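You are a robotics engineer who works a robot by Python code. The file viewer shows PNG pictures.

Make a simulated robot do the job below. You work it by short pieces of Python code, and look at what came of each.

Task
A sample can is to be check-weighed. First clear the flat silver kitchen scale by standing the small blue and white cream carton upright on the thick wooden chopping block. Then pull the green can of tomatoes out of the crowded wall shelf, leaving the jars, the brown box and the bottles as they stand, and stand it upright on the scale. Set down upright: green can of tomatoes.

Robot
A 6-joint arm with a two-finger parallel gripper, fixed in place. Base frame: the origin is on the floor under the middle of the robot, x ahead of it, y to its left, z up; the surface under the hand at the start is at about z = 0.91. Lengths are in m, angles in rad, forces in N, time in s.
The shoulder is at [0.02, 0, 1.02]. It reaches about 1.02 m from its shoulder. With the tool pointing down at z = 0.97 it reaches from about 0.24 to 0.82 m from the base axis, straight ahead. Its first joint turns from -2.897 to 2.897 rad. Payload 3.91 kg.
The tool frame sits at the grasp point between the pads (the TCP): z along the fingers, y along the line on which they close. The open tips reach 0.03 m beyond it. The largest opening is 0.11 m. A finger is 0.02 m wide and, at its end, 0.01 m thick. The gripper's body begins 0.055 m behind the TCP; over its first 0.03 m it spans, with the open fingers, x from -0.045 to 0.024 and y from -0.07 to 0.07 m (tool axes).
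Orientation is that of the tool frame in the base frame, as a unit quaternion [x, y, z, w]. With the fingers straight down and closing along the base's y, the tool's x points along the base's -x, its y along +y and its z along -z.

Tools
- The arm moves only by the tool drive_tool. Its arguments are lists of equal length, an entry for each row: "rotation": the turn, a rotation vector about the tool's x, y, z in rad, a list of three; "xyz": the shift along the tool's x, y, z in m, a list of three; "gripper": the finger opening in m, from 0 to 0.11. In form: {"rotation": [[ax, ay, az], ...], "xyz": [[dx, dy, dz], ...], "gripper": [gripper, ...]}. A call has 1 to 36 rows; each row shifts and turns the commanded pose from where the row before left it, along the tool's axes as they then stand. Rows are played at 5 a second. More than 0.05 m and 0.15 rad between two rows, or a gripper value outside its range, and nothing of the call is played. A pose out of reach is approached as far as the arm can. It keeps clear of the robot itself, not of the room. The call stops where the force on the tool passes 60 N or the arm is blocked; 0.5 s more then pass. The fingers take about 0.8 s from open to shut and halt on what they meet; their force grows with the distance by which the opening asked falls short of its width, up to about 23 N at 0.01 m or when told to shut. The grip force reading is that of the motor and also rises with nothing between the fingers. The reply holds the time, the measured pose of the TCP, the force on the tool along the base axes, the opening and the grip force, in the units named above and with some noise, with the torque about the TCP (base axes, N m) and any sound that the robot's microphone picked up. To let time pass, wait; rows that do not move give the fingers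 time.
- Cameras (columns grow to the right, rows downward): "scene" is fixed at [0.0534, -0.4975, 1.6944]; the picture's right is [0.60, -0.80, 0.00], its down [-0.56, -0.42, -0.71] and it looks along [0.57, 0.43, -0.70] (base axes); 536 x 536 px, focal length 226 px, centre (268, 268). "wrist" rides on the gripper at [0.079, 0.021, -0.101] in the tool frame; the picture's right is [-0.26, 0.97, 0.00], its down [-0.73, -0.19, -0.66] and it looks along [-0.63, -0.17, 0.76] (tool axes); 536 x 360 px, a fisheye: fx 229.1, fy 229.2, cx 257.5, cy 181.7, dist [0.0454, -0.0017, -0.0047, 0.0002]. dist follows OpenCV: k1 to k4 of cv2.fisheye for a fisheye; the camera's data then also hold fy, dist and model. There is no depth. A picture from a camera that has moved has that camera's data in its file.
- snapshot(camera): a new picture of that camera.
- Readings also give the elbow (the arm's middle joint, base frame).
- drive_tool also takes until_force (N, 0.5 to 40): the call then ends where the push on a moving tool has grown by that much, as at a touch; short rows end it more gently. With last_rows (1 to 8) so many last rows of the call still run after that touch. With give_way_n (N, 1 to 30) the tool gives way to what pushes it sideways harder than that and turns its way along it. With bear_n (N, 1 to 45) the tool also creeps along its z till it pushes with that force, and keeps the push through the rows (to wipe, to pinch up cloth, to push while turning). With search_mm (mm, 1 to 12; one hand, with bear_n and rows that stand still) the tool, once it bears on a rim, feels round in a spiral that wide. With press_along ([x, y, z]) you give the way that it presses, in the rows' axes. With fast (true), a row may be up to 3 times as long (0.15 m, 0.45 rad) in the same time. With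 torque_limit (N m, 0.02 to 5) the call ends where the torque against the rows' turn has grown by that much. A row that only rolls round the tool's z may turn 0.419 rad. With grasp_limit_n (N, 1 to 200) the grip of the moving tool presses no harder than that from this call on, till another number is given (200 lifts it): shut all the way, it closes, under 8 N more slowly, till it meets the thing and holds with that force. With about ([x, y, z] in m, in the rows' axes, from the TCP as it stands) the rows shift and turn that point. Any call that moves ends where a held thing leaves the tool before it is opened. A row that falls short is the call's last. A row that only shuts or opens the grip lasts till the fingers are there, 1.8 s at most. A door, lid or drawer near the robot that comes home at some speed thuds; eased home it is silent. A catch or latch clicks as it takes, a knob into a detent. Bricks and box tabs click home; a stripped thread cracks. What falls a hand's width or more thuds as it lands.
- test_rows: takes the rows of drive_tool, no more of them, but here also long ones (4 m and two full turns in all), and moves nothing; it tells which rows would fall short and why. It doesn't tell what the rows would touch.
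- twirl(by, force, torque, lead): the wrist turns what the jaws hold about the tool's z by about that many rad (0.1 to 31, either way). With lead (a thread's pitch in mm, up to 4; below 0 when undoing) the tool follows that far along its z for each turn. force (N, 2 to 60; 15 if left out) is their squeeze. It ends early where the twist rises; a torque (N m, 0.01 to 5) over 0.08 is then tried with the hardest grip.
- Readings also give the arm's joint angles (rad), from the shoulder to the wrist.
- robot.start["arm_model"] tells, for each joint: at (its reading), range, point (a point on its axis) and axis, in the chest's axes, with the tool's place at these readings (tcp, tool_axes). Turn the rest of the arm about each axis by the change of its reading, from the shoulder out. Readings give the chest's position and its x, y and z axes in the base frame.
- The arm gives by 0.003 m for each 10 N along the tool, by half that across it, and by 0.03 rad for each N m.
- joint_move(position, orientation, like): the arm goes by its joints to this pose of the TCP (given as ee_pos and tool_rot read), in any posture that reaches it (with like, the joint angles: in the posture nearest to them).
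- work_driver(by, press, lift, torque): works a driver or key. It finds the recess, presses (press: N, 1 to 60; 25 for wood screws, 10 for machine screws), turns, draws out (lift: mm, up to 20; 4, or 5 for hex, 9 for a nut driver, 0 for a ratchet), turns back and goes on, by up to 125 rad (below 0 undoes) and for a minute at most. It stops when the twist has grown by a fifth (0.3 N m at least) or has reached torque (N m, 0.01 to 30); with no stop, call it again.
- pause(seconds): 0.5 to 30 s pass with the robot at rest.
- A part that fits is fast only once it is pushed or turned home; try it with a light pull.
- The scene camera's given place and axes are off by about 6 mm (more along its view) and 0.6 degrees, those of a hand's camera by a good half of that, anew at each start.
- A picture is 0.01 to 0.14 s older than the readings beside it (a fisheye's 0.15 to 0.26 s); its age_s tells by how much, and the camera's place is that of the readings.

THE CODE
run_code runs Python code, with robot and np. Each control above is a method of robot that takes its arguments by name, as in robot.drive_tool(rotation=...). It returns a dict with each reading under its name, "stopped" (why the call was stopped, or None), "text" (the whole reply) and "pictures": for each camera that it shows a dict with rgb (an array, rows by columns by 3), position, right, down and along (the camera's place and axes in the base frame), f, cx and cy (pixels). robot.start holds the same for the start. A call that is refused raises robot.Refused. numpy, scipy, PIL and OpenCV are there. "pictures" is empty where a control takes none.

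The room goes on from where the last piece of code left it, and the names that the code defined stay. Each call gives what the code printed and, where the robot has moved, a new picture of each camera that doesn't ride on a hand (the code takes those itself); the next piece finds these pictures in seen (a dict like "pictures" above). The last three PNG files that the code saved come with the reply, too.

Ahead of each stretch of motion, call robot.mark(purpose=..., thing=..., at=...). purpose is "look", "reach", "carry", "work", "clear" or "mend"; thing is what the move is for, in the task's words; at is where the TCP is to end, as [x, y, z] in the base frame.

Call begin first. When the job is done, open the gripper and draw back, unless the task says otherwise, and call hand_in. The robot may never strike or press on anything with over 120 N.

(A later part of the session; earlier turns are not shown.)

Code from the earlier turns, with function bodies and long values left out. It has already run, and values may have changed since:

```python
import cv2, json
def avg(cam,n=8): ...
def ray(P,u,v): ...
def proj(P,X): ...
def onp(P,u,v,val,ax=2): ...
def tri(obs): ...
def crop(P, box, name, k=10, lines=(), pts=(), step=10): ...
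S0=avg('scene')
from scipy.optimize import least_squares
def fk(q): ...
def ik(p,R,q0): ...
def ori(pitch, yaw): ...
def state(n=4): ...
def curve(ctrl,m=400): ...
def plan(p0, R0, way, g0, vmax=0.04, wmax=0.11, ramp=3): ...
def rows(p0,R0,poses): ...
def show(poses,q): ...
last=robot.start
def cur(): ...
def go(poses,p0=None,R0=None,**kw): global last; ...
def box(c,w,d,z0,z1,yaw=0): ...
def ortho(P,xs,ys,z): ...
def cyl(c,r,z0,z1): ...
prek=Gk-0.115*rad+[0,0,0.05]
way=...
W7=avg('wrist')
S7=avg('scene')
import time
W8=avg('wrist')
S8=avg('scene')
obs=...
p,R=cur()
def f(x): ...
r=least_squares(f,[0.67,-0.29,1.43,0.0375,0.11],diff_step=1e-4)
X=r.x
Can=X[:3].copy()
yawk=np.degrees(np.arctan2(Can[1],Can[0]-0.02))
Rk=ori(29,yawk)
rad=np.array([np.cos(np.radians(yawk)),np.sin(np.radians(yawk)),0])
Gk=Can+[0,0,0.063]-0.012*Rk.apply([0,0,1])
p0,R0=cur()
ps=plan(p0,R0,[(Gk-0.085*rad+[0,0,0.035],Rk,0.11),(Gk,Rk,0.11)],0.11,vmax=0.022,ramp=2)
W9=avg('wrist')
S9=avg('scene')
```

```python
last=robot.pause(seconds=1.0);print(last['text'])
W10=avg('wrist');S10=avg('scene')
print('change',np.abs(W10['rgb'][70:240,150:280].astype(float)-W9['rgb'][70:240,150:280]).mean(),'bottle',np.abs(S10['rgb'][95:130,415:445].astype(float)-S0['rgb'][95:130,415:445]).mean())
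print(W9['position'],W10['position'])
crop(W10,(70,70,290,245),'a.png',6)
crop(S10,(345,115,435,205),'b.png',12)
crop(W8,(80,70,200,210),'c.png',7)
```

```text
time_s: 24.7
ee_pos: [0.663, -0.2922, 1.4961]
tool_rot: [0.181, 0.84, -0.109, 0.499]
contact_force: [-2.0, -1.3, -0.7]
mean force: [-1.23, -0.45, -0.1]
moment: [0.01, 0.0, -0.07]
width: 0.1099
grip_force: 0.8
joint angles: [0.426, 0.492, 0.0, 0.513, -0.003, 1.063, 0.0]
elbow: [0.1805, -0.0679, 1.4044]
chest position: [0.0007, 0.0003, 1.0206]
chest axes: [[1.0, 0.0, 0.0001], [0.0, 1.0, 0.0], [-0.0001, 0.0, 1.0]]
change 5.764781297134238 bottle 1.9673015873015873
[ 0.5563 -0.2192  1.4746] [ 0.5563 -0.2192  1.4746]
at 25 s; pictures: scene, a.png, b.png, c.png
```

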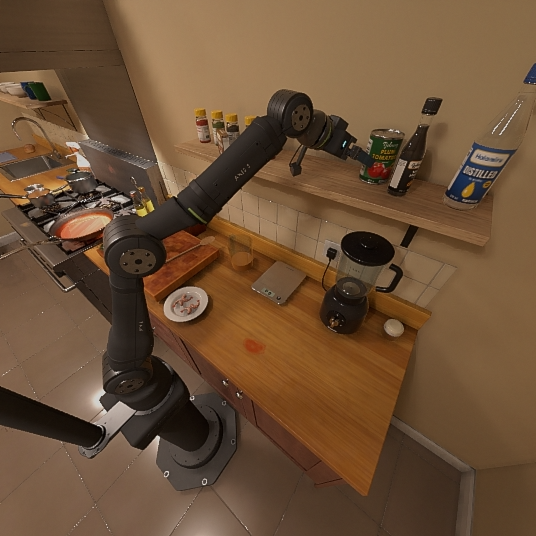

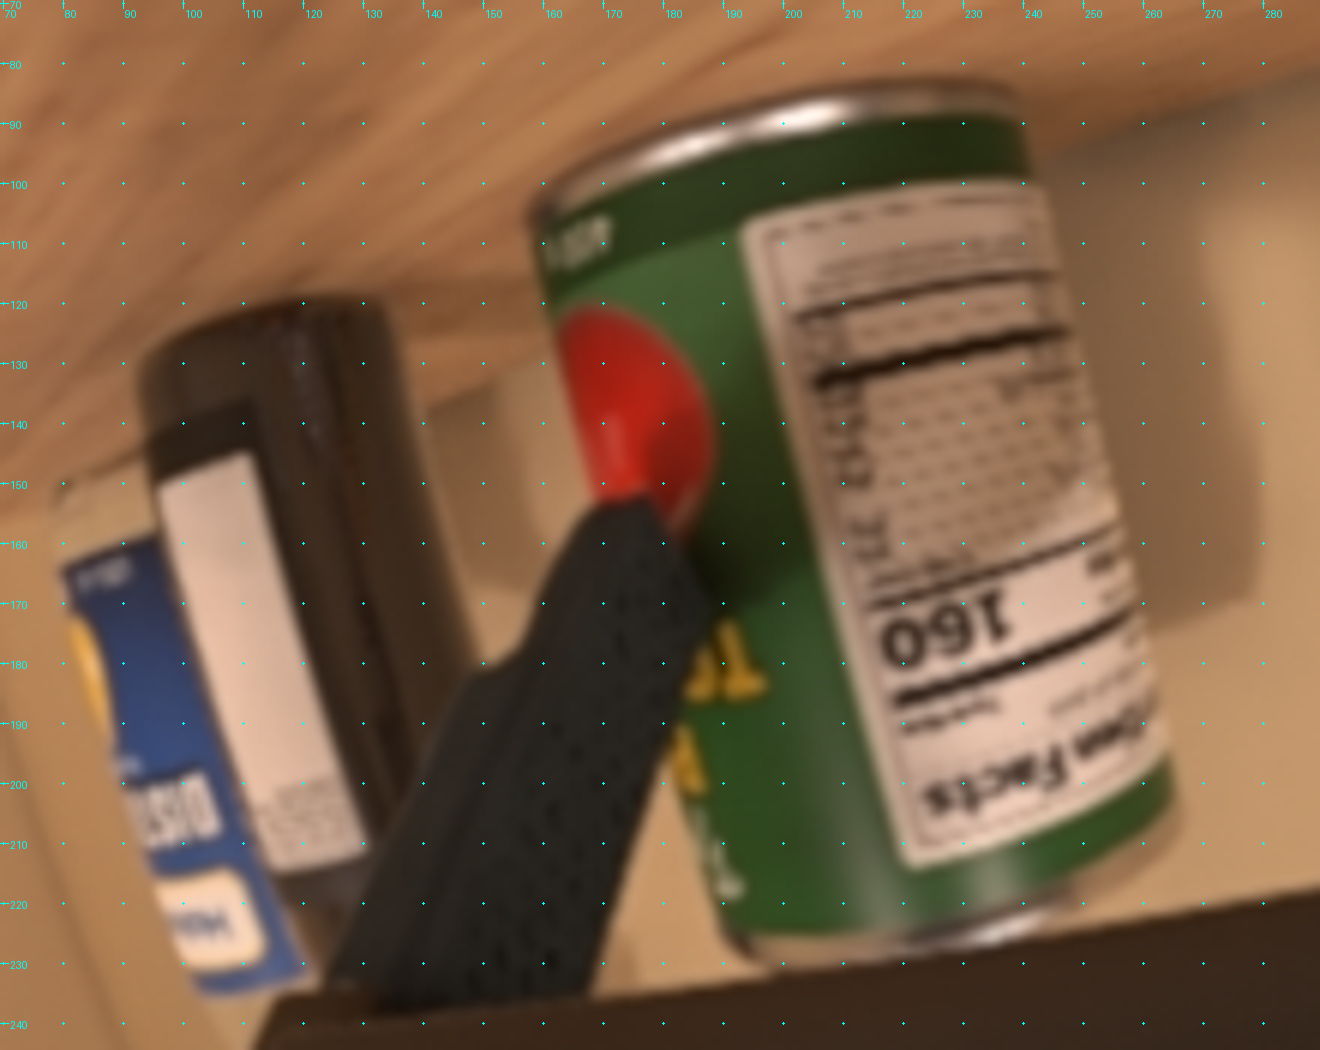

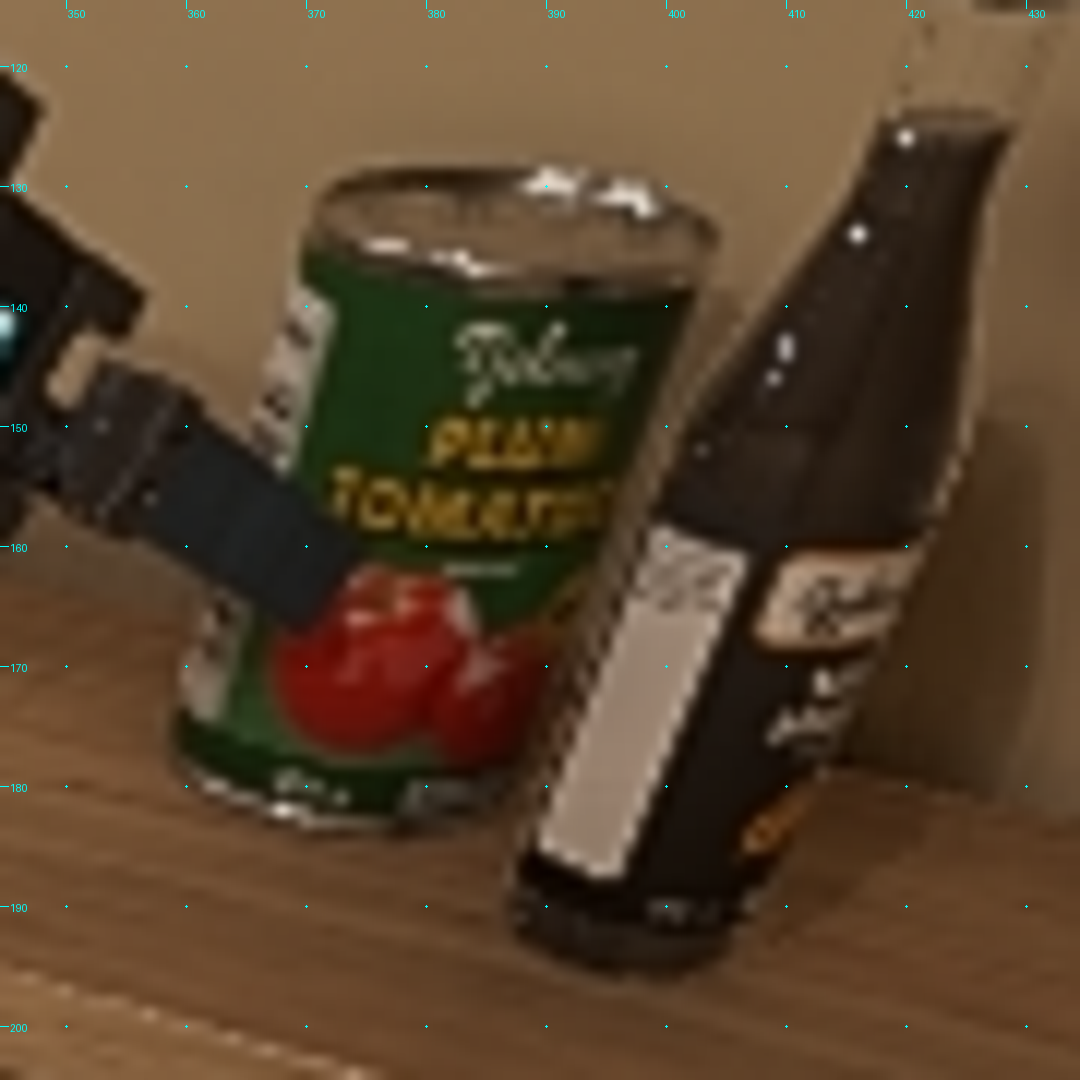

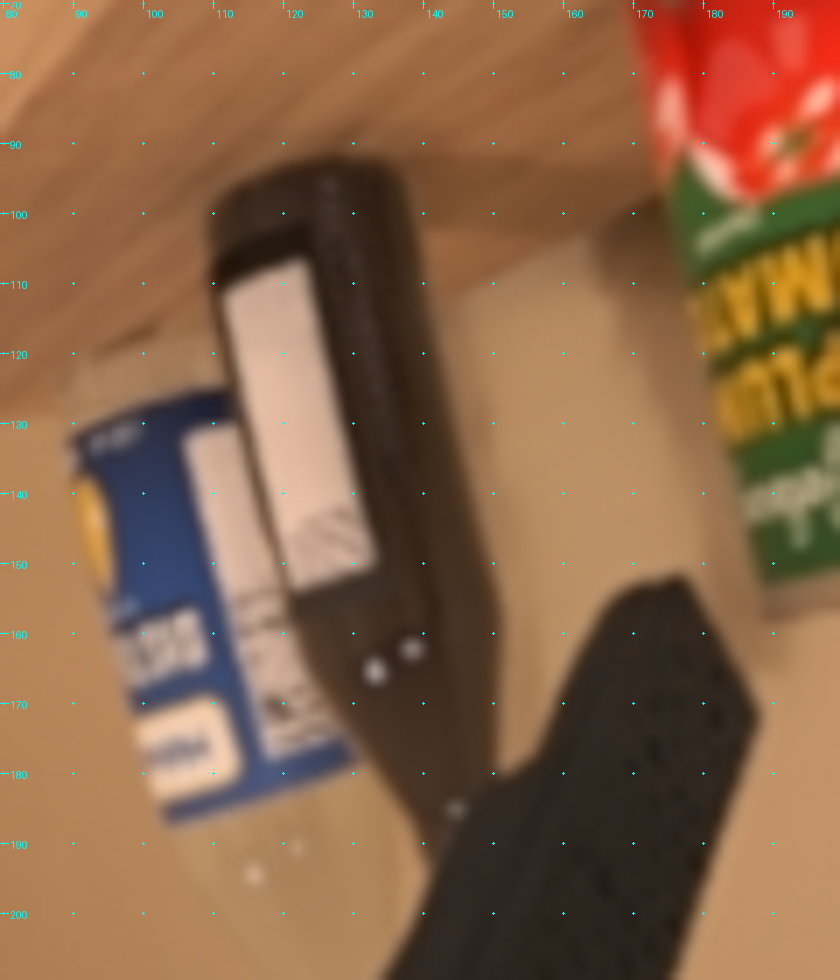

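```python
g=lambda P:cv2.cvtColor(P['rgb'][80:220,195:245],cv2.COLOR_RGB2GRAY).astype(np.float32)
print('shift in the pause',cv2.phaseCorrelate(g(W9),g(W10)),g(W9).mean(),g(W10).mean())
def az(P,u,v): d=ray(P,u,v); return np.arctan2(d[1],d[0])
def sil(P,L,Rr):
    a=[az(P,*p) for p in L];b=[az(P,*p) for p in Rr];print(np.degrees(a).round(2),np.degrees(b).round(2)); return (np.mean(a)+np.mean(b))/2,abs(np.mean(a)-np.mean(b))/2
m,h=sil(W10,[(160,115),(163.5,130),(168.5,150),(183.5,200),(189,220)],[(241,95),(247.5,120),(255,150),(263.5,192)])
for rr in(0.0365,0.0375,0.0385): print('can r',rr,W10['position'][:2]+rr/np.sin(h)*np.array([np.cos(m),np.sin(m)]))
obs=[(W10,1,[(191,226),(199,231),(248,223),(259,216),(266,207)]),(W10,0,[(157.8,104),(165,97),(180,90.3),(200,85),(222,82.3),(238,85)]),
     (S10,1,[(370.3,133),(375,129.5),(385,128.3),(398,130.3),(404.3,134.5),(395,137.6),(383,136.6)]),(S10,0,[(358.7,176),(362,180.5),(372,183.8),(380,184),(386,182)])]
def f(x):
    a=np.linspace(0,2*np.pi,4000);res=[]
    for P,top,pts in obs:
        uv=proj(P,np.stack([x[0]+x[3]*np.cos(a),x[1]+x[3]*np.sin(a),np.full(len(a),x[2]+top*x[4])],1))
        if 'model' not in P: uv=uv+[0,-1.8]
        res+=[np.linalg.norm(uv-p,axis=1).min() for p in pts]
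    return np.r_[res,(x[3]-0.0375)*500,(x[4]-0.11)*200]
r=least_squares(f,[0.71,-0.355,1.428,0.0375,0.11],diff_step=1e-4);print(r.x,r.fun.round(1)); X=r.x
A=[];b=[];hs=[]
for P,L,Rr in[(W10,[(92.8,133),(96.5,160),(105,190)],[(134.5,123),(140,145),(147,172)]),(W8,[(109.3,101),(112,122),(120,153)],[(137.5,97),(143,120),(150,150)]),(S10,[(387,190),(392.5,175),(398.5,160)],[(408,192),(414,177),(422,160)])]:
    m,h=sil(P,L,Rr);n=np.array([-np.sin(m),np.cos(m)]);A.append(n);b.append(n@P['position'][:2]);hs.append((P,h))
B=np.linalg.lstsq(np.array(A),np.array(b),rcond=None)[0];print('bottle',B,np.array(A)@B-b,[np.linalg.norm(B-P['position'][:2])*np.sin(h) for P,h in hs])
p,R=cur()
for a in(.01,-.01):
    for bb in(.055,.065):
        t=p+R.apply([a,-bb,0.03]);print('tip',t,np.linalg.norm(t[:2]-X[:2]),proj(S10,t))
print('wall',onp(W10,260,90,X[2]),onp(W10,150,134,X[2]),onp(W8,243,65,X[2]),onp(W8,160,104,X[2]))
print('gap',np.linalg.norm(B-X[:2]),np.degrees(np.arctan2(*(B-X[:2])[::-1])))
```

```text
shift in the pause ((-0.2711315221748194, 0.6153608126520567), 1.061614798174964) 101.357574 105.880714
[-54.01 -54.01 -54.01 -53.78 -53.97] [-33.53 -33.38 -33.25 -33.56]
can r 0.0365 [ 0.7044 -0.3607]
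can r 0.0375 [ 0.7085 -0.3646]
can r 0.0385 [ 0.7125 -0.3685]
[ 0.7075 -0.364   1.4277  0.0368  0.1135] [ 0.6  1.   0.2  1.   0.7  0.7  0.8  0.6  0.3  0.2  0.2  1.4  0.9  1.5
  1.4  0.1  1.   1.   1.3  2.2  2.5  2.5  0.7 -0.3  0.7]
[-70.66 -71.3  -71.32] [-60.45 -60.39 -60.44]
[-61.18 -61.54 -61.4 ] [-54.33 -54.19 -54.26]
[7.95 8.01 7.98] [3.67 3.83 3.79]
bottle [ 0.6542 -0.4357] [ 0.0004 -0.0004  0.0001] [np.float64(0.02207700209587381), np.float64(0.021494491584762507), np.float64(0.022195416441747433)]
tip [ 0.6599 -0.3513  1.4731] 0.04930771488694273 [366.8949 169.8783]
tip [ 0.6558 -0.3604  1.4731] 0.051893609874304525 [369.9519 171.2632]
tip [ 0.6686 -0.3552  1.4907] 0.03990217263056529 [371.9123 161.864 ]
tip [ 0.6645 -0.3643  1.4907] 0.04304656316325878 [375.0771 163.1803]
wall [ 0.7729 -0.3377  1.4277] [ 0.7712 -0.5555  1.4277] [ 0.7678 -0.296   1.4277] [ 0.7724 -0.4942  1.4277]
gap 0.08936082614253808 -126.67059363875073
at 25 s; pictures: none, as the robot has not moved
```

```python
p,R=cur()
for uv in[(177,152),(168,154),(156,178),(149,182),(133,215),(124,233)]:
    d=R.inv().apply(ray(W10,*uv));c=R.inv().apply(W10['position']-p);print(uv,c+d*(0.01-c[0])/d[0])
print('lens in scene',proj(S10,W10['position']),proj(S10,W10['position']-[0,0,0.02]))
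Can=np.array([0.7048,-0.361,1.4277]); yawk=-34.; Rk=ori(22,yawk)
rad=np.array([np.cos(np.radians(yawk)),np.sin(np.radians(yawk)),0])
Gk=Can+[0,0,0.070]-0.012*Rk.apply([0,0,1])
prek=Gk-0.062*rad+[0,0,0.002]
p0,R0=cur()
ps=plan(p0,R0,[(p0-0.018*rad+[0,0,0.004],ori(27,-26),0.11),(prek,Rk,0.091)],0.11,vmax=0.015,wmax=0.06,ramp=2)
allp=ps+[(Gk,Rk,0.09),(Gk+[0,0,0.012],Rk,0.09)]
show(allp,last['joint angles'])
for a,b,g in allp:
    print([round(np.linalg.norm((a+b.apply([-.01,s*g/2,.03]))[:2]-Can[:2])-0.0365,4) for s in(-1,1)],round(min(np.linalg.norm((a+b.apply([-.01,-g/2-.012,z]))[:2]-B)-0.022 for z in(0,.01,.02,.03)),4))
t=robot.test_rows(**rows(p0,R0,allp))['text'];print(t)
if 'every row' in t:
    robot.mark(purpose='mend',thing='green can of tomatoes',at=prek.tolist())
    go(ps+[ps[-1]]*2)
    W11=avg('wrist');S11=avg('scene')
    crop(W11,(90,50,400,260),'a.png',5,lines=cyl(Can,0.0375,Can[2],Can[2]+.111)+cyl(B,0.022,Can[2],Can[2]+.07))
    crop(S11,(280,105,440,215),'b.png',7)
```

```text
(177, 152) [ 0.01   -0.0567  0.032 ]
(168, 154) [ 0.01   -0.0649  0.0329]
(156, 178) [ 0.01   -0.0645  0.0053]
(149, 182) [ 0.01   -0.0692  0.0028]
(133, 215) [ 0.01   -0.0691 -0.0256]
(124, 233) [ 0.01   -0.0698 -0.0383]
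lens in scene [299.9093 169.8472] [299.1276 177.8468]
[ 0.66  -0.291  1.497] 0.11 q [ 0.42  0.48  0.53 -0.01  1.05  0.01] wr [ 0.5  -0.21  1.59] 0.0
[ 0.653 -0.292  1.499] 0.107 q [ 0.42  0.45  0.58 -0.05  1.01  0.05] wr [ 0.49 -0.21  1.59] 0.0
[ 0.648 -0.299  1.501] 0.102 q [ 0.42  0.44  0.61 -0.1   0.97  0.09] wr [ 0.49 -0.21  1.59] 0.0
[ 0.646 -0.309  1.503] 0.097 q [ 0.42  0.43  0.63 -0.14  0.93  0.14] wr [ 0.49 -0.21  1.58] 0.0
[ 0.644 -0.317  1.504] 0.092 q [ 0.43  0.43  0.63 -0.18  0.91  0.17] wr [ 0.49 -0.21  1.58] 0.0
[ 0.644 -0.32   1.504] 0.091 q [ 0.43  0.43  0.63 -0.19  0.9   0.18] wr [ 0.49 -0.21  1.58] 0.0
[ 0.696 -0.355  1.502] 0.09 q [ 0.45  0.65  0.3  -0.16  1.01  0.14] wr [ 0.54 -0.25  1.58] 0.0
[ 0.696 -0.355  1.514] 0.09 q [ 0.45  0.69  0.2  -0.15  1.07  0.13] wr [ 0.54 -0.25  1.59] 0.0
[np.float64(0.0041), np.float64(0.0708)] 0.0496
[np.float64(0.0121), np.float64(0.0664)] 0.0493
[np.float64(0.0174), np.float64(0.0548)] 0.0448
[np.float64(0.0213), np.float64(0.0406)] 0.0383
[np.float64(0.0241), np.float64(0.0291)] 0.0327
[np.float64(0.0251), np.float64(0.0251)] 0.0307
[np.float64(0.0129), np.float64(0.0129)] 0.0113
[np.float64(0.0129), np.float64(0.0129)] 0.0113
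every row is in reach
time_s: 26.7
ee_pos: [0.6448, -0.3171, 1.5031]
tool_rot: [0.242, 0.794, -0.162, 0.534]
contact_force: [0.0, 0.6, -0.5]
mean force: [-0.17, -0.05, -0.03]
moment: [-0.02, 0.03, 0.01]
width: 0.09
grip_force: 0.2
joint angles: [0.426, 0.431, 0.0, 0.635, -0.194, 0.906, 0.185]
elbow: [0.1547, -0.0616, 1.4126]
joints allow a turn about the tool's z of: [2.793, -3.142]
chest position: [0.0008, 0.0003, 1.0206]
chest axes: [[1.0, 0.0, 0.0], [0.0, 1.0, 0.0], [0.0, 0.0, 1.0]]
stopped: None
at 27 s; pictures: scene, a.png, b.png
```

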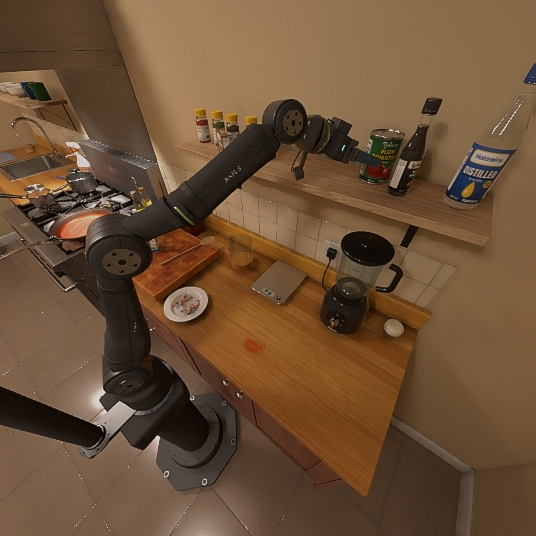

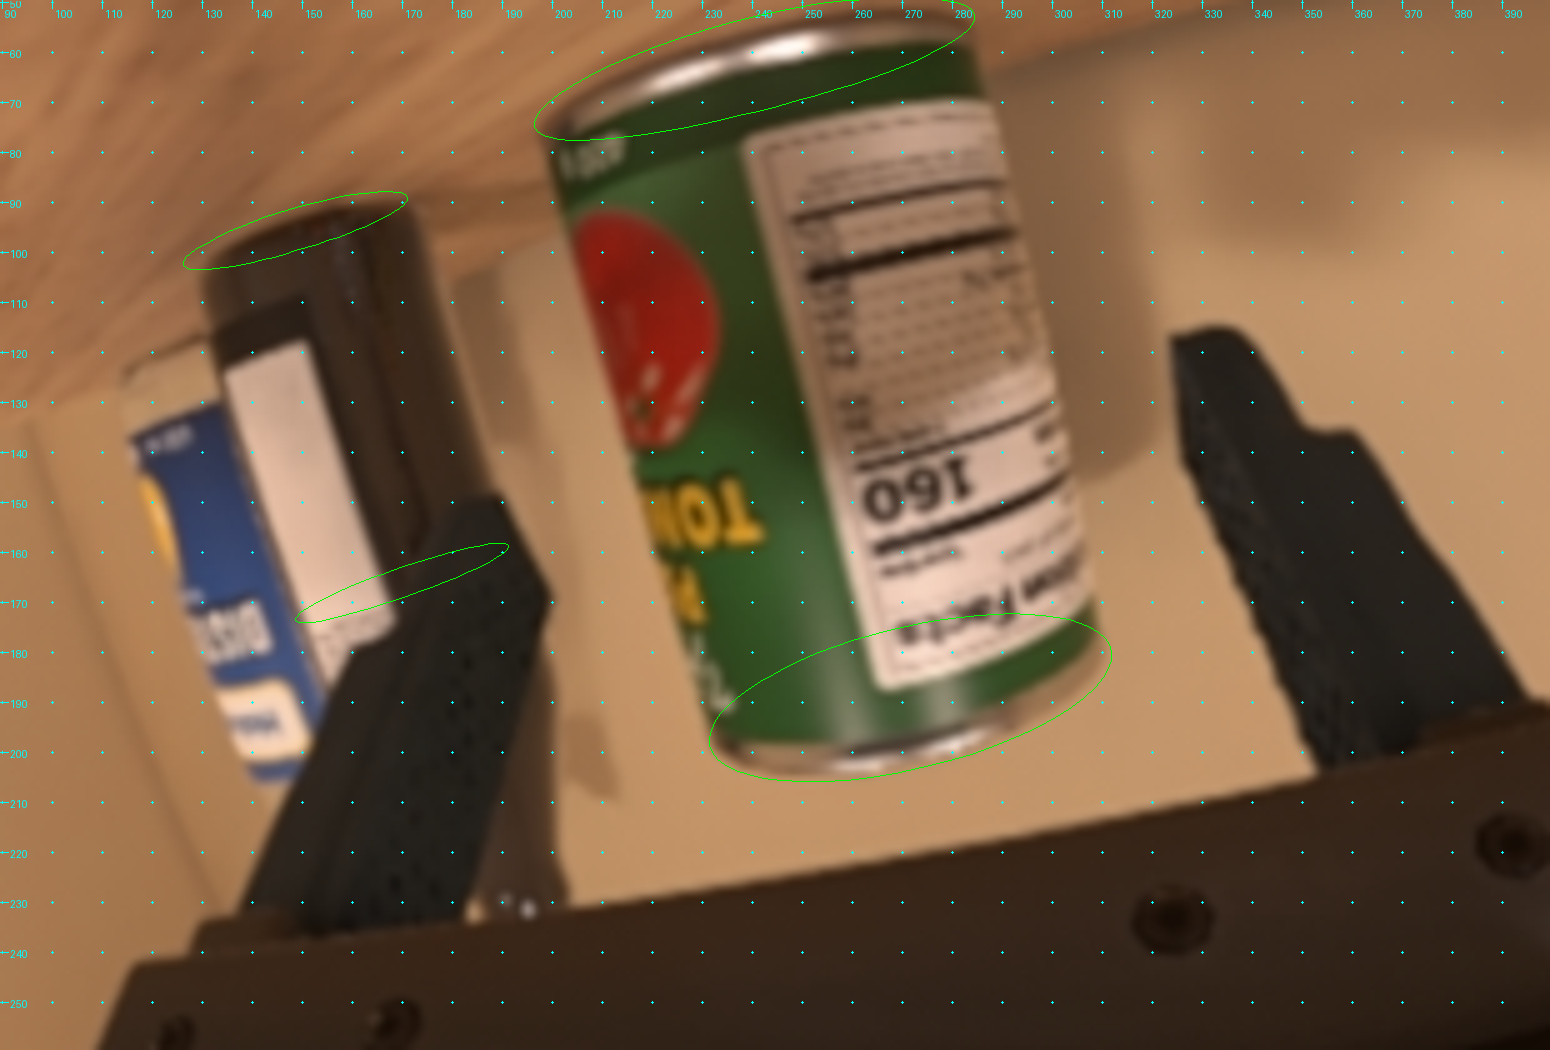

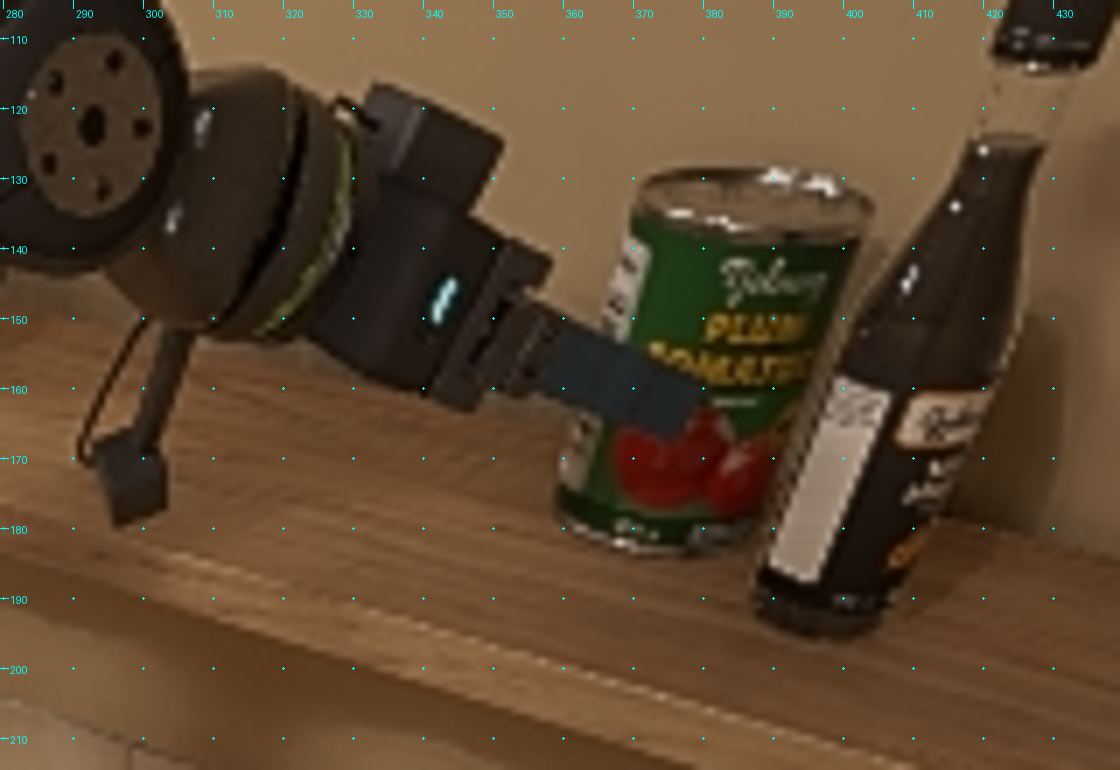

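```python
m,h=sil(W11,[(200,83),(207,108),(215,140),(222.5,167),(231,194)],[(285,62),(293.5,95),(301,128),(308.5,168)])
c=W11['position'][:2]+0.0365/np.sin(h)*np.array([np.cos(m),np.sin(m)]);print(c)
assert np.linalg.norm(c-Can[:2])<0.006
Can[:2]=(c+Can[:2])/2
Gk=Can+[0,0,0.071]-0.012*Rk.apply([0,0,1])
p0,R0=cur()
ps=plan(p0,R0,[(Gk,R0,0.091)],0.091,vmax=0.012,ramp=1.5)
robot.mark(purpose='reach',thing='green can of tomatoes',at=Gk.tolist())
go(ps,until_force=4)
W12=avg('wrist');S12=avg('scene')
crop(W12,(40,0,440,280),'a.png',4,step=20,lines=cyl(Can,0.0375,Can[2],Can[2]+.111)+cyl(B,0.022,Can[2],Can[2]+.07))
crop(S12,(280,105,440,215),'b.png',7)
```

```text
[-51.54 -51.47 -51.68 -51.75 -51.65] [-30.4  -30.27 -30.2  -30.28]
[ 0.7046 -0.3609]
time_s: 29.8
ee_pos: [0.697, -0.3554, 1.5045]
tool_rot: [0.242, 0.794, -0.161, 0.534]
contact_force: [-0.9, -0.5, 0.4]
moment: [0.0, -0.02, 0.0]
width: 0.09
grip_force: 0.1
joint angles: [0.449, 0.663, 0.0, 0.276, -0.154, 1.028, 0.136]
elbow: [0.2321, -0.1044, 1.3695]
joints allow a turn about the tool's z of: [2.793, -3.142]
chest position: [0.0008, 0.0003, 1.0206]
chest axes: [[1.0, 0.0, 0.0], [0.0, 1.0, 0.0], [0.0, 0.0, 1.0]]
stopped: None
at 30 s; pictures: scene, a.png, b.png
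```

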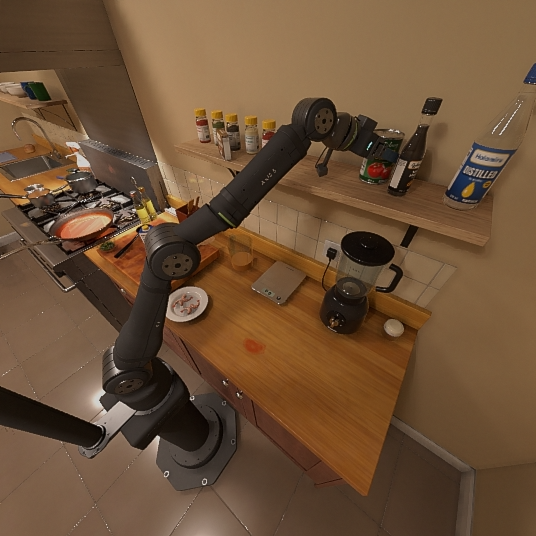

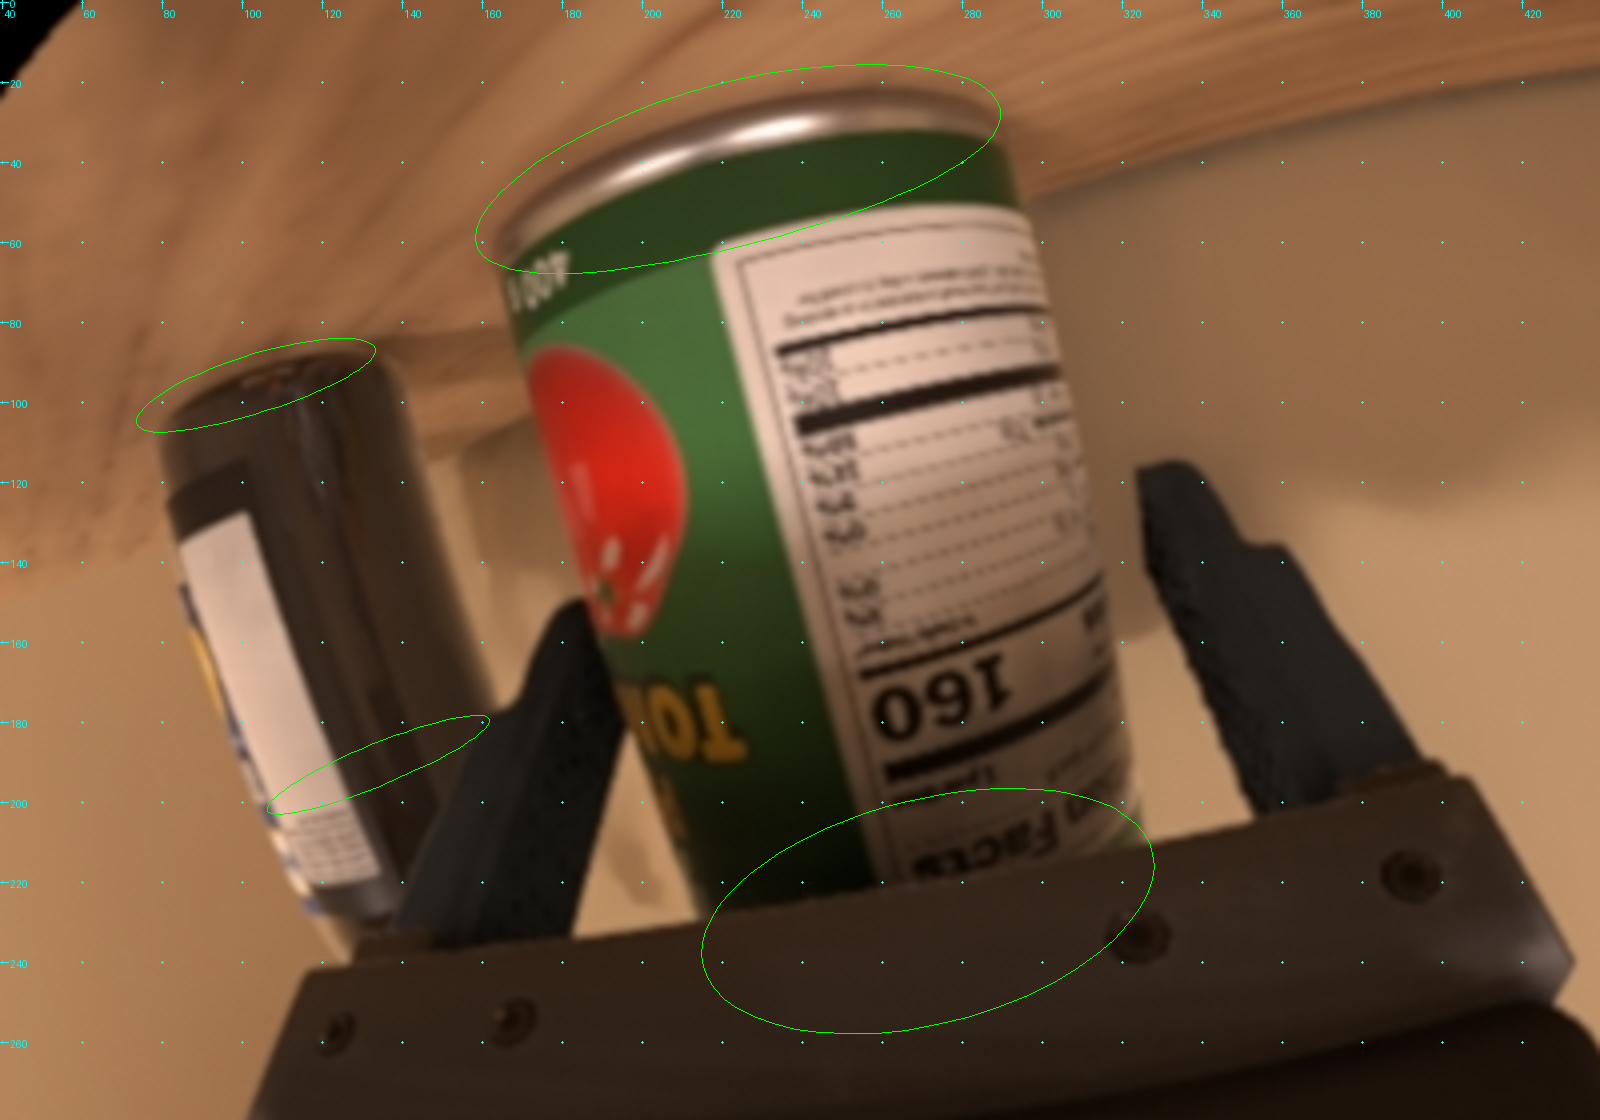

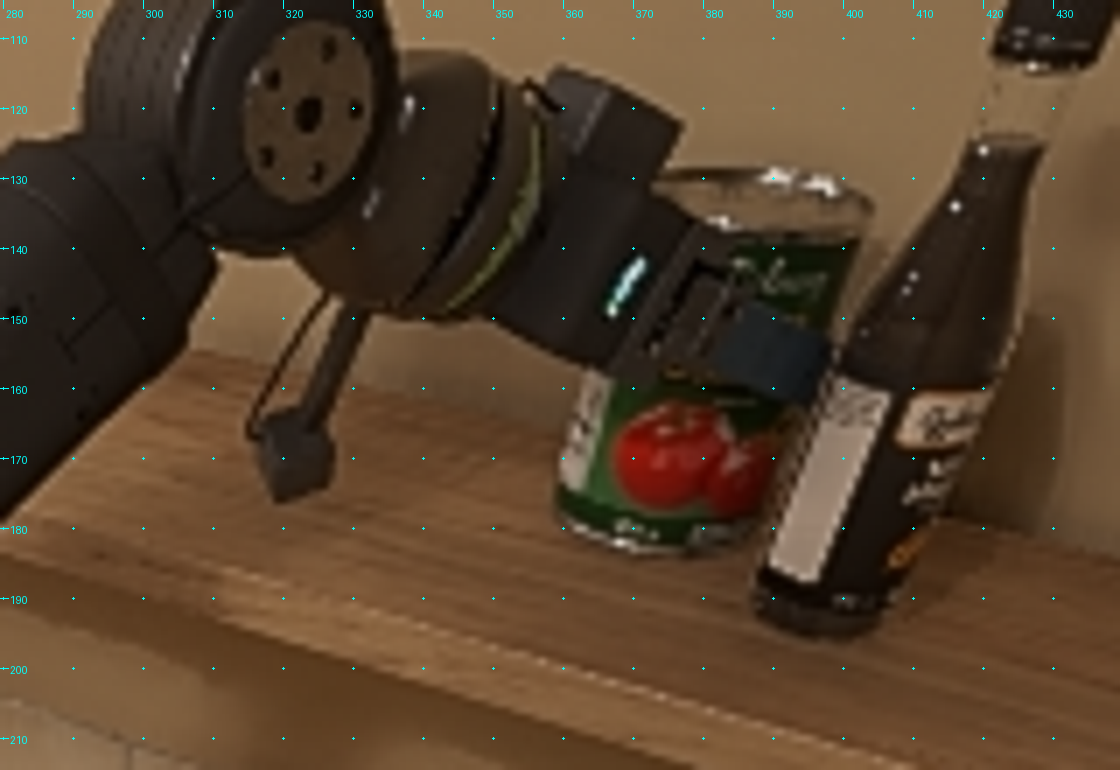

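```python
p0,R0=cur()
go([(p0,R0,0.0)])
W13=avg('wrist',4); crop(W13,(0,0,536,360),'a.png',2,step=50)
p0,R0=cur(); zt=R0.apply([0,0,1]); pit=np.degrees(-np.arcsin(zt[2])); print('pitch',pit,'roll',R0.apply([0,1,0])[2])
hk=p0[2]-1.430
def radial(p): return ori(22,np.degrees(np.arctan2(p[1],p[0]-0.02)))
Sc=np.array([0.650,-0.120,0.927]); u=np.r_[Sc[:2]-[0.02,0],0];u/=np.linalg.norm(u)
Pk=Sc-0.011*u+[0,0,hk]
w1=p0-0.012*rad+[0,0,0.022]; w2=p0-0.12*rad+[0,0,0.027]; w3=np.array([0.455,-0.205,1.535]); w4=np.array([0.455,-0.125,1.30]); w5=Pk+[0,0,0.11]; w6=Pk+[0,0,0.02]
way=[(w1,Rk,0),(w2,Rk,0),(w3,radial(w3),0),(w4,radial(w4),0),(w5,radial(w5),0),(w6,radial(w6),0)]
ps=plan(p0,R0,way,0,vmax=0.036,ramp=5)
ps=[(a,radial(a) if a[2]<1.42 else b,g) for a,b,g in ps]
show(ps,last['joint angles']);print(len(ps))
print(robot.test_rows(**rows(p0,R0,ps))['text'])
```

```text
time_s: 30.9
ee_pos: [0.6971, -0.3557, 1.5045]
tool_rot: [0.243, 0.794, -0.162, 0.533]
contact_force: [0.7, 0.1, -0.2]
mean force: [-0.01, -0.46, -0.08]
moment: [0.03, -0.01, -0.01]
width: 0.0742
grip_force: 23.0
joint angles: [0.449, 0.665, 0.0, 0.272, -0.154, 1.03, 0.136]
elbow: [0.2345, -0.1026, 1.3665]
joints allow a turn about the tool's z of: [2.793, -3.142]
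chest position: [0.0008, 0.0003, 1.0206]
chest axes: [[1.0, 0.0, 0.0], [0.0, 1.0, 0.0], [0.0, 0.0, 1.0]]
stopped: None
pitch 22.285439082525773 roll 0.001782324383037659
[ 0.695 -0.354  1.508] 0.0 q [ 0.45  0.67  0.25 -0.15  1.05  0.13] wr [ 0.54 -0.25  1.59] 0.0
[ 0.688 -0.35   1.516] 0.0 q [ 0.45  0.65  0.26 -0.16  1.05  0.14] wr [ 0.53 -0.24  1.59] 0.0
[ 0.675 -0.341  1.523] 0.0 q [ 0.44  0.6   0.33 -0.16  1.04  0.14] wr [ 0.52 -0.23  1.6 ] 0.0
[ 0.655 -0.327  1.528] 0.0 q [ 0.43  0.51  0.45 -0.18  1.    0.16] wr [ 0.5  -0.22  1.6 ] 0.0
[ 0.628 -0.309  1.53 ] 0.0 q [ 0.42  0.41  0.59 -0.19  0.96  0.17] wr [ 0.47 -0.2   1.61] 0.0
[ 0.599 -0.291  1.531] 0.0 q [ 0.42  0.31  0.72 -0.19  0.93  0.17] wr [ 0.44 -0.19  1.61] 0.0
[ 0.569 -0.272  1.532] 0.0 q [ 0.42  0.22  0.83 -0.17  0.91  0.16] wr [ 0.41 -0.17  1.61] 0.0
[ 0.539 -0.254  1.533] 0.0 q [ 0.42  0.13  0.93 -0.13  0.9   0.12] wr [ 0.38 -0.16  1.61] 0.0
[ 0.51  -0.236  1.532] 0.0 q [ 0.42  0.05  1.02 -0.09  0.89  0.08] wr [ 0.34 -0.15  1.61] 0.0
[ 0.484 -0.217  1.519] 0.0 q [ 0.42 -0.04  1.13 -0.05  0.86  0.04] wr [ 0.31 -0.13  1.6 ] 0.0
[ 0.467 -0.199  1.495] 0.0 q [ 0.41 -0.11  1.26 -0.02  0.81  0.02] wr [ 0.29 -0.12  1.57] 0.0
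[ 0.459 -0.183  1.465] 0.0 q [ 0.4  -0.17  1.38 -0.    0.74  0.  ] wr [ 0.28 -0.11  1.54] 0.0
[ 0.455 -0.17   1.433] 0.0 q [ 0.37 -0.2   1.49  0.01  0.67 -0.01] wr [ 0.28 -0.1   1.51] 0.0
[ 0.456 -0.159  1.4  ] 0.0 q [ 0.35 -0.23  1.59  0.    0.59 -0.  ] wr [ 0.28 -0.09  1.48] 0.0
[ 0.459 -0.149  1.367] 0.0 q [ 0.33 -0.23  1.67  0.    0.51 -0.  ] wr [ 0.28 -0.09  1.44] 0.0
[ 0.467 -0.141  1.334] 0.0 q [ 0.3  -0.22  1.75  0.    0.43 -0.  ] wr [ 0.29 -0.08  1.41] 0.0
[ 0.48  -0.133  1.302] 0.0 q [ 0.28 -0.19  1.81  0.    0.34 -0.  ] wr [ 0.3  -0.08  1.38] 0.0
[ 0.495 -0.128  1.272] 0.0 q [ 0.26 -0.14  1.85  0.    0.25 -0.  ] wr [ 0.31 -0.08  1.35] 0.0
[ 0.515 -0.124  1.243] 0.0 q [ 0.25 -0.08  1.87  0.    0.17 -0.  ] wr [ 0.33 -0.08  1.32] 0.0
[ 0.537 -0.122  1.217] 0.0 q [ 0.23 -0.01  1.88  0.    0.09 -0.  ] wr [ 0.35 -0.08  1.29] 0.0
[ 0.561 -0.121  1.191] 0.0 q [ 0.22  0.08  1.87  0.    0.01 -0.  ] wr [ 0.38 -0.08  1.27] 0.0
[ 0.583 -0.12   1.165] 0.0 q [ 0.21  0.16  1.85 -0.   -0.06  0.  ] wr [ 0.4  -0.08  1.24] 0.0
[ 0.603 -0.119  1.136] 0.0 q [ 0.2   0.24  1.84 -0.   -0.13  0.  ] wr [ 0.42 -0.08  1.21] 0.0
[ 0.62  -0.119  1.106] 0.0 q [ 0.2   0.32  1.83 -0.   -0.2   0.  ] wr [ 0.43 -0.08  1.18] 0.0
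[ 0.631 -0.118  1.076] 0.0 q [ 0.19  0.39  1.83 -0.   -0.27  0.  ] wr [ 0.44 -0.08  1.15] 0.0
[ 0.636 -0.118  1.053] 0.0 q [ 0.19  0.44  1.84 -0.   -0.32  0.  ] wr [ 0.45 -0.08  1.13] 0.0
[ 0.639 -0.118  1.035] 0.0 q [ 0.19  0.48  1.84 -0.   -0.36  0.  ] wr [ 0.45 -0.08  1.11] 0.0
[ 0.639 -0.118  1.025] 0.0 q [ 0.19  0.5   1.84 -0.   -0.39  0.  ] wr [ 0.45 -0.08  1.1 ] 0.0
[ 0.639 -0.118  1.022] 0.0 q [ 0.19  0.51  1.85 -0.   -0.4   0.  ] wr [ 0.45 -0.08  1.1 ] 0.0
29
would fall short: row 12, 13, 14, 15, 16, 17 (row 12: the arm would meet the robot's body; short by 0.007 m and 0.0 rad; another posture of the arm reaches the last pose)
at 31 s; pictures: scene, a.png
```

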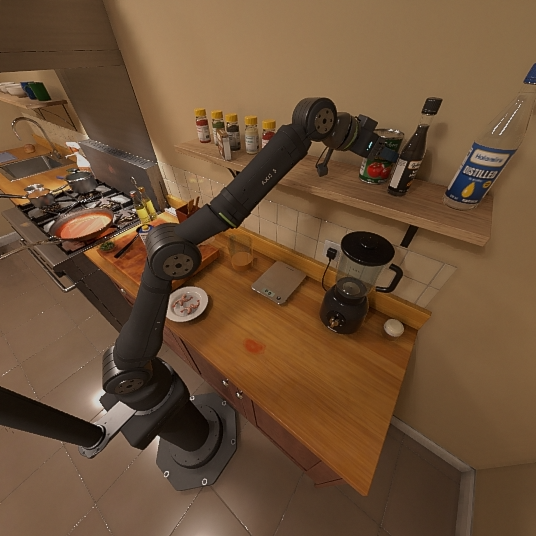

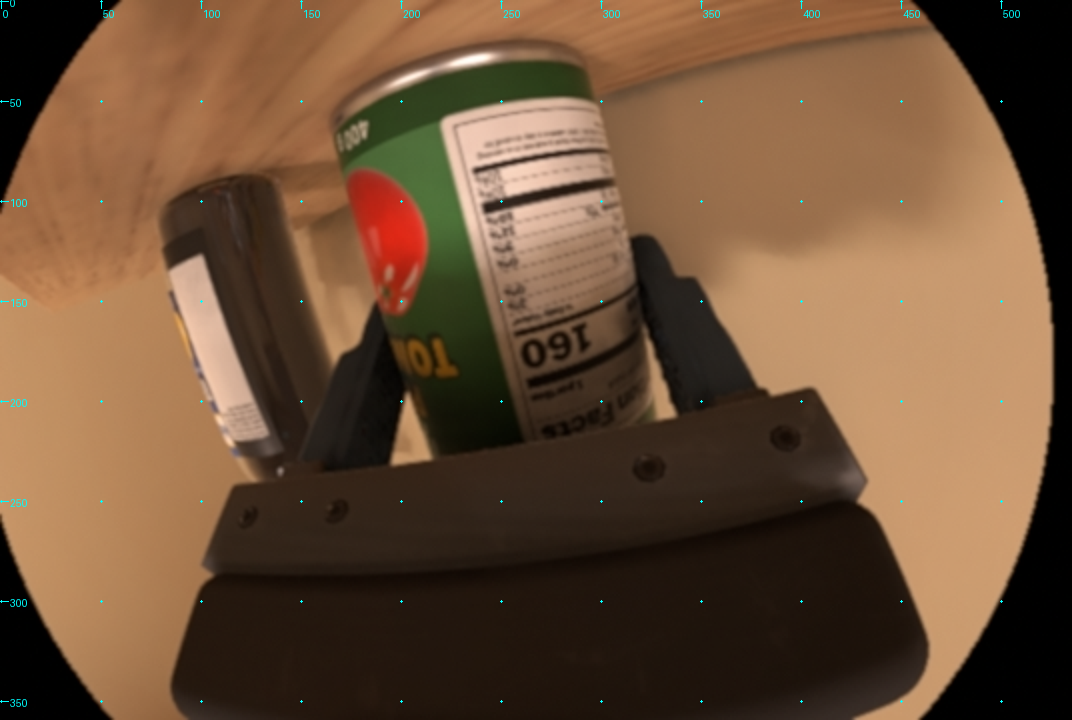

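```python
print('front edge',[onp(W7,*uv,1.4295) for uv in[(160,0),(100,62),(45,136)]],[onp(W9,*uv,1.4295) for uv in[(58,20),(40,90),(27,167)]])
def mk(x3,y3,x4,y4,z4):
    w3=np.array([x3,y3,1.54]); w4=np.array([x4,y4,z4]); w2=p0-0.11*rad+[0,0,0.03]
    way=[(w1,Rk,0),(w2,Rk,0),(w3,radial(w3),0),(w4,radial(w4),0),(w5,radial(w5),0),(w6,radial(w6),0)]
    ps=plan(p0,R0,way,0,vmax=0.034,ramp=5)
    return [(a,radial(a) if a[2]<1.42 else b,g) for a,b,g in ps]
def clear(ps):
    o=[]
    for a,b,g in ps[4:]:
        xf=a[0]+0.011+0.038; zb=a[2]-hk; zt=zb+0.112
        o.append(np.hypot(max(0,0.567-xf),max(0,zb-1.43,1.408-zt)))
    return min(o)
for c in[(0.46,-0.235,0.47,-0.22,1.27),(0.47,-0.235,0.48,-0.21,1.27),(0.475,-0.24,0.485,-0.22,1.27),(0.46,-0.26,0.47,-0.25,1.27)]:
    ps=mk(*c);print(c,len(ps),round(clear(ps),3),robot.test_rows(**rows(p0,R0,ps))['text'])
```

```text
front edge [array([ 0.5679, -0.2392,  1.4295]), array([ 0.5718, -0.3334,  1.4295]), array([ 0.5731, -0.61  ,  1.4295])] [array([ 0.571 , -0.2795,  1.4295]), array([ 0.573 , -0.3294,  1.4295]), array([ 0.5734, -0.5812,  1.4295])]
(0.46, -0.235, 0.47, -0.22, 1.27) 30 0.027 every row is in reach
(0.47, -0.235, 0.48, -0.21, 1.27) 29 0.027 every row is in reach
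(0.475, -0.24, 0.485, -0.22, 1.27) 29 0.025 every row is in reach
(0.46, -0.26, 0.47, -0.25, 1.27) 30 0.027 every row is in reach
at 31 s; pictures: scene
```

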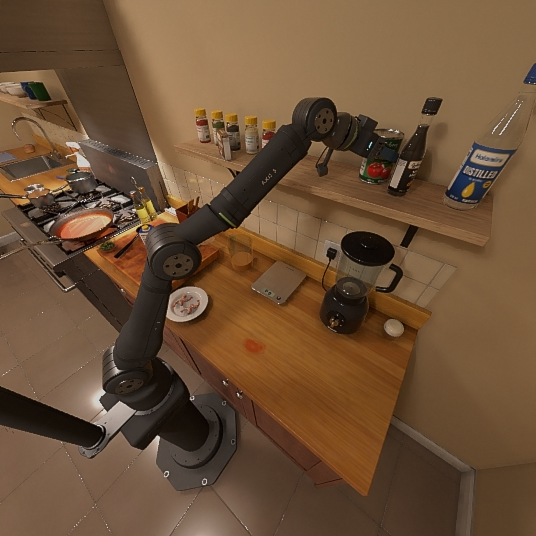

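```python
ps=mk(0.465,-0.235,0.475,-0.215,1.27)
show(ps,last['joint angles'])
t=robot.test_rows(**rows(p0,R0,ps))['text'];print(t)
if 'every row' in t:
    robot.mark(purpose='carry',thing='green can of tomatoes',at=Pk.tolist())
    go(ps)
    W14=avg('wrist',4);S14=avg('scene',4)
    crop(W14,(0,0,536,360),'a.png',2,step=50,lines=cyl(Sc,0.0375,0.927,0.927))
    crop(S14,(220,215,330,320),'b.png',8)
```

```text
[ 0.695 -0.354  1.508] 0.0 q [ 0.45  0.67  0.25 -0.15  1.05  0.13] wr [ 0.54 -0.25  1.59] 0.0
[ 0.689 -0.35   1.516] 0.0 q [ 0.45  0.66  0.25 -0.16  1.06  0.13] wr [ 0.53 -0.24  1.59] 0.0
[ 0.676 -0.342  1.524] 0.0 q [ 0.44  0.61  0.31 -0.16  1.05  0.14] wr [ 0.52 -0.24  1.6 ] 0.0
[ 0.657 -0.328  1.529] 0.0 q [ 0.43  0.53  0.43 -0.17  1.01  0.15] wr [ 0.5  -0.22  1.61] 0.0
[ 0.631 -0.311  1.532] 0.0 q [ 0.43  0.43  0.57 -0.19  0.98  0.17] wr [ 0.47 -0.21  1.61] 0.0
[ 0.601 -0.295  1.534] 0.0 q [ 0.42  0.33  0.69 -0.18  0.95  0.17] wr [ 0.44 -0.19  1.61] 0.0
[ 0.571 -0.28   1.536] 0.0 q [ 0.43  0.24  0.8  -0.16  0.93  0.15] wr [ 0.41 -0.18  1.61] 0.0
[ 0.54  -0.267  1.537] 0.0 q [ 0.44  0.15  0.9  -0.12  0.91  0.11] wr [ 0.38 -0.17  1.61] 0.0
[ 0.51  -0.253  1.533] 0.0 q [ 0.46  0.07  1.   -0.08  0.89  0.07] wr [ 0.34 -0.16  1.61] 0.0
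[ 0.487 -0.242  1.511] 0.0 q [ 0.47 -0.02  1.13 -0.04  0.84  0.04] wr [ 0.32 -0.15  1.59] 0.0
[ 0.475 -0.234  1.481] 0.0 q [ 0.47 -0.07  1.26 -0.02  0.76  0.02] wr [ 0.31 -0.15  1.56] 0.0
[ 0.471 -0.229  1.448] 0.0 q [ 0.47 -0.11  1.38 -0.    0.69  0.  ] wr [ 0.3  -0.14  1.52] 0.0
[ 0.47  -0.226  1.414] 0.0 q [ 0.47 -0.13  1.48  0.    0.6  -0.  ] wr [ 0.3  -0.14  1.49] 0.0
[ 0.472 -0.223  1.381] 0.0 q [ 0.46 -0.14  1.57  0.    0.52 -0.  ] wr [ 0.3  -0.14  1.46] 0.0
[ 0.476 -0.219  1.347] 0.0 q [ 0.45 -0.13  1.65  0.    0.44 -0.  ] wr [ 0.3  -0.14  1.42] 0.0
[ 0.484 -0.213  1.315] 0.0 q [ 0.43 -0.12  1.72  0.    0.35 -0.  ] wr [ 0.31 -0.13  1.39] 0.0
[ 0.494 -0.205  1.284] 0.0 q [ 0.41 -0.09  1.77  0.    0.27 -0.  ] wr [ 0.32 -0.13  1.36] 0.0
[ 0.508 -0.196  1.255] 0.0 q [ 0.38 -0.05  1.81  0.    0.19 -0.  ] wr [ 0.33 -0.13  1.33] 0.0
[ 0.525 -0.186  1.227] 0.0 q [ 0.35  0.    1.84  0.    0.11 -0.  ] wr [ 0.35 -0.12  1.3 ] 0.0
[ 0.545 -0.174  1.203] 0.0 q [ 0.32  0.06  1.85  0.    0.05 -0.  ] wr [ 0.36 -0.11  1.28] 0.0
[ 0.567 -0.161  1.181] 0.0 q [ 0.29  0.13  1.84 -0.   -0.01  0.  ] wr [ 0.38 -0.11  1.26] 0.0
[ 0.588 -0.148  1.157] 0.0 q [ 0.26  0.19  1.84 -0.   -0.07  0.  ] wr [ 0.4  -0.1   1.23] 0.0
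[ 0.606 -0.137  1.131] 0.0 q [ 0.23  0.26  1.83 -0.   -0.14  0.  ] wr [ 0.42 -0.09  1.21] 0.0
[ 0.622 -0.128  1.103] 0.0 q [ 0.21  0.33  1.83 -0.   -0.21  0.  ] wr [ 0.44 -0.09  1.18] 0.0
[ 0.632 -0.122  1.075] 0.0 q [ 0.2   0.4   1.83 -0.   -0.27  0.  ] wr [ 0.45 -0.09  1.15] 0.0
[ 0.637 -0.119  1.052] 0.0 q [ 0.19  0.45  1.83 -0.   -0.33  0.  ] wr [ 0.45 -0.08  1.13] 0.0
[ 0.639 -0.118  1.035] 0.0 q [ 0.19  0.48  1.84 -0.   -0.37  0.  ] wr [ 0.45 -0.08  1.11] 0.0
[ 0.639 -0.118  1.025] 0.0 q [ 0.19  0.5   1.84 -0.   -0.39  0.  ] wr [ 0.45 -0.08  1.1 ] 0.0
[ 0.639 -0.118  1.022] 0.0 q [ 0.19  0.51  1.85 -0.   -0.4   0.  ] wr [ 0.45 -0.08  1.1 ] 0.0
every row is in reach
time_s: 37.0
ee_pos: [0.6385, -0.1181, 1.0201]
tool_rot: [0.079, 0.826, -0.054, 0.556]
contact_force: [0.5, -0.3, -4.5]
moment: [-0.01, 0.01, -0.02]
width: 0.0742
grip_force: 23.6
joint angles: [0.19, 0.508, 0.0, 1.85, 0.003, -0.401, -0.005]
elbow: [0.1967, -0.0348, 1.4039]
joints allow a turn about the tool's z of: [2.967, -2.967]
chest position: [0.0009, 0.0003, 1.0206]
chest axes: [[1.0, 0.0, -0.0001], [0.0, 1.0, 0.0], [0.0001, 0.0, 1.0]]
stopped: None
at 37 s; pictures: scene, a.png, b.png
```

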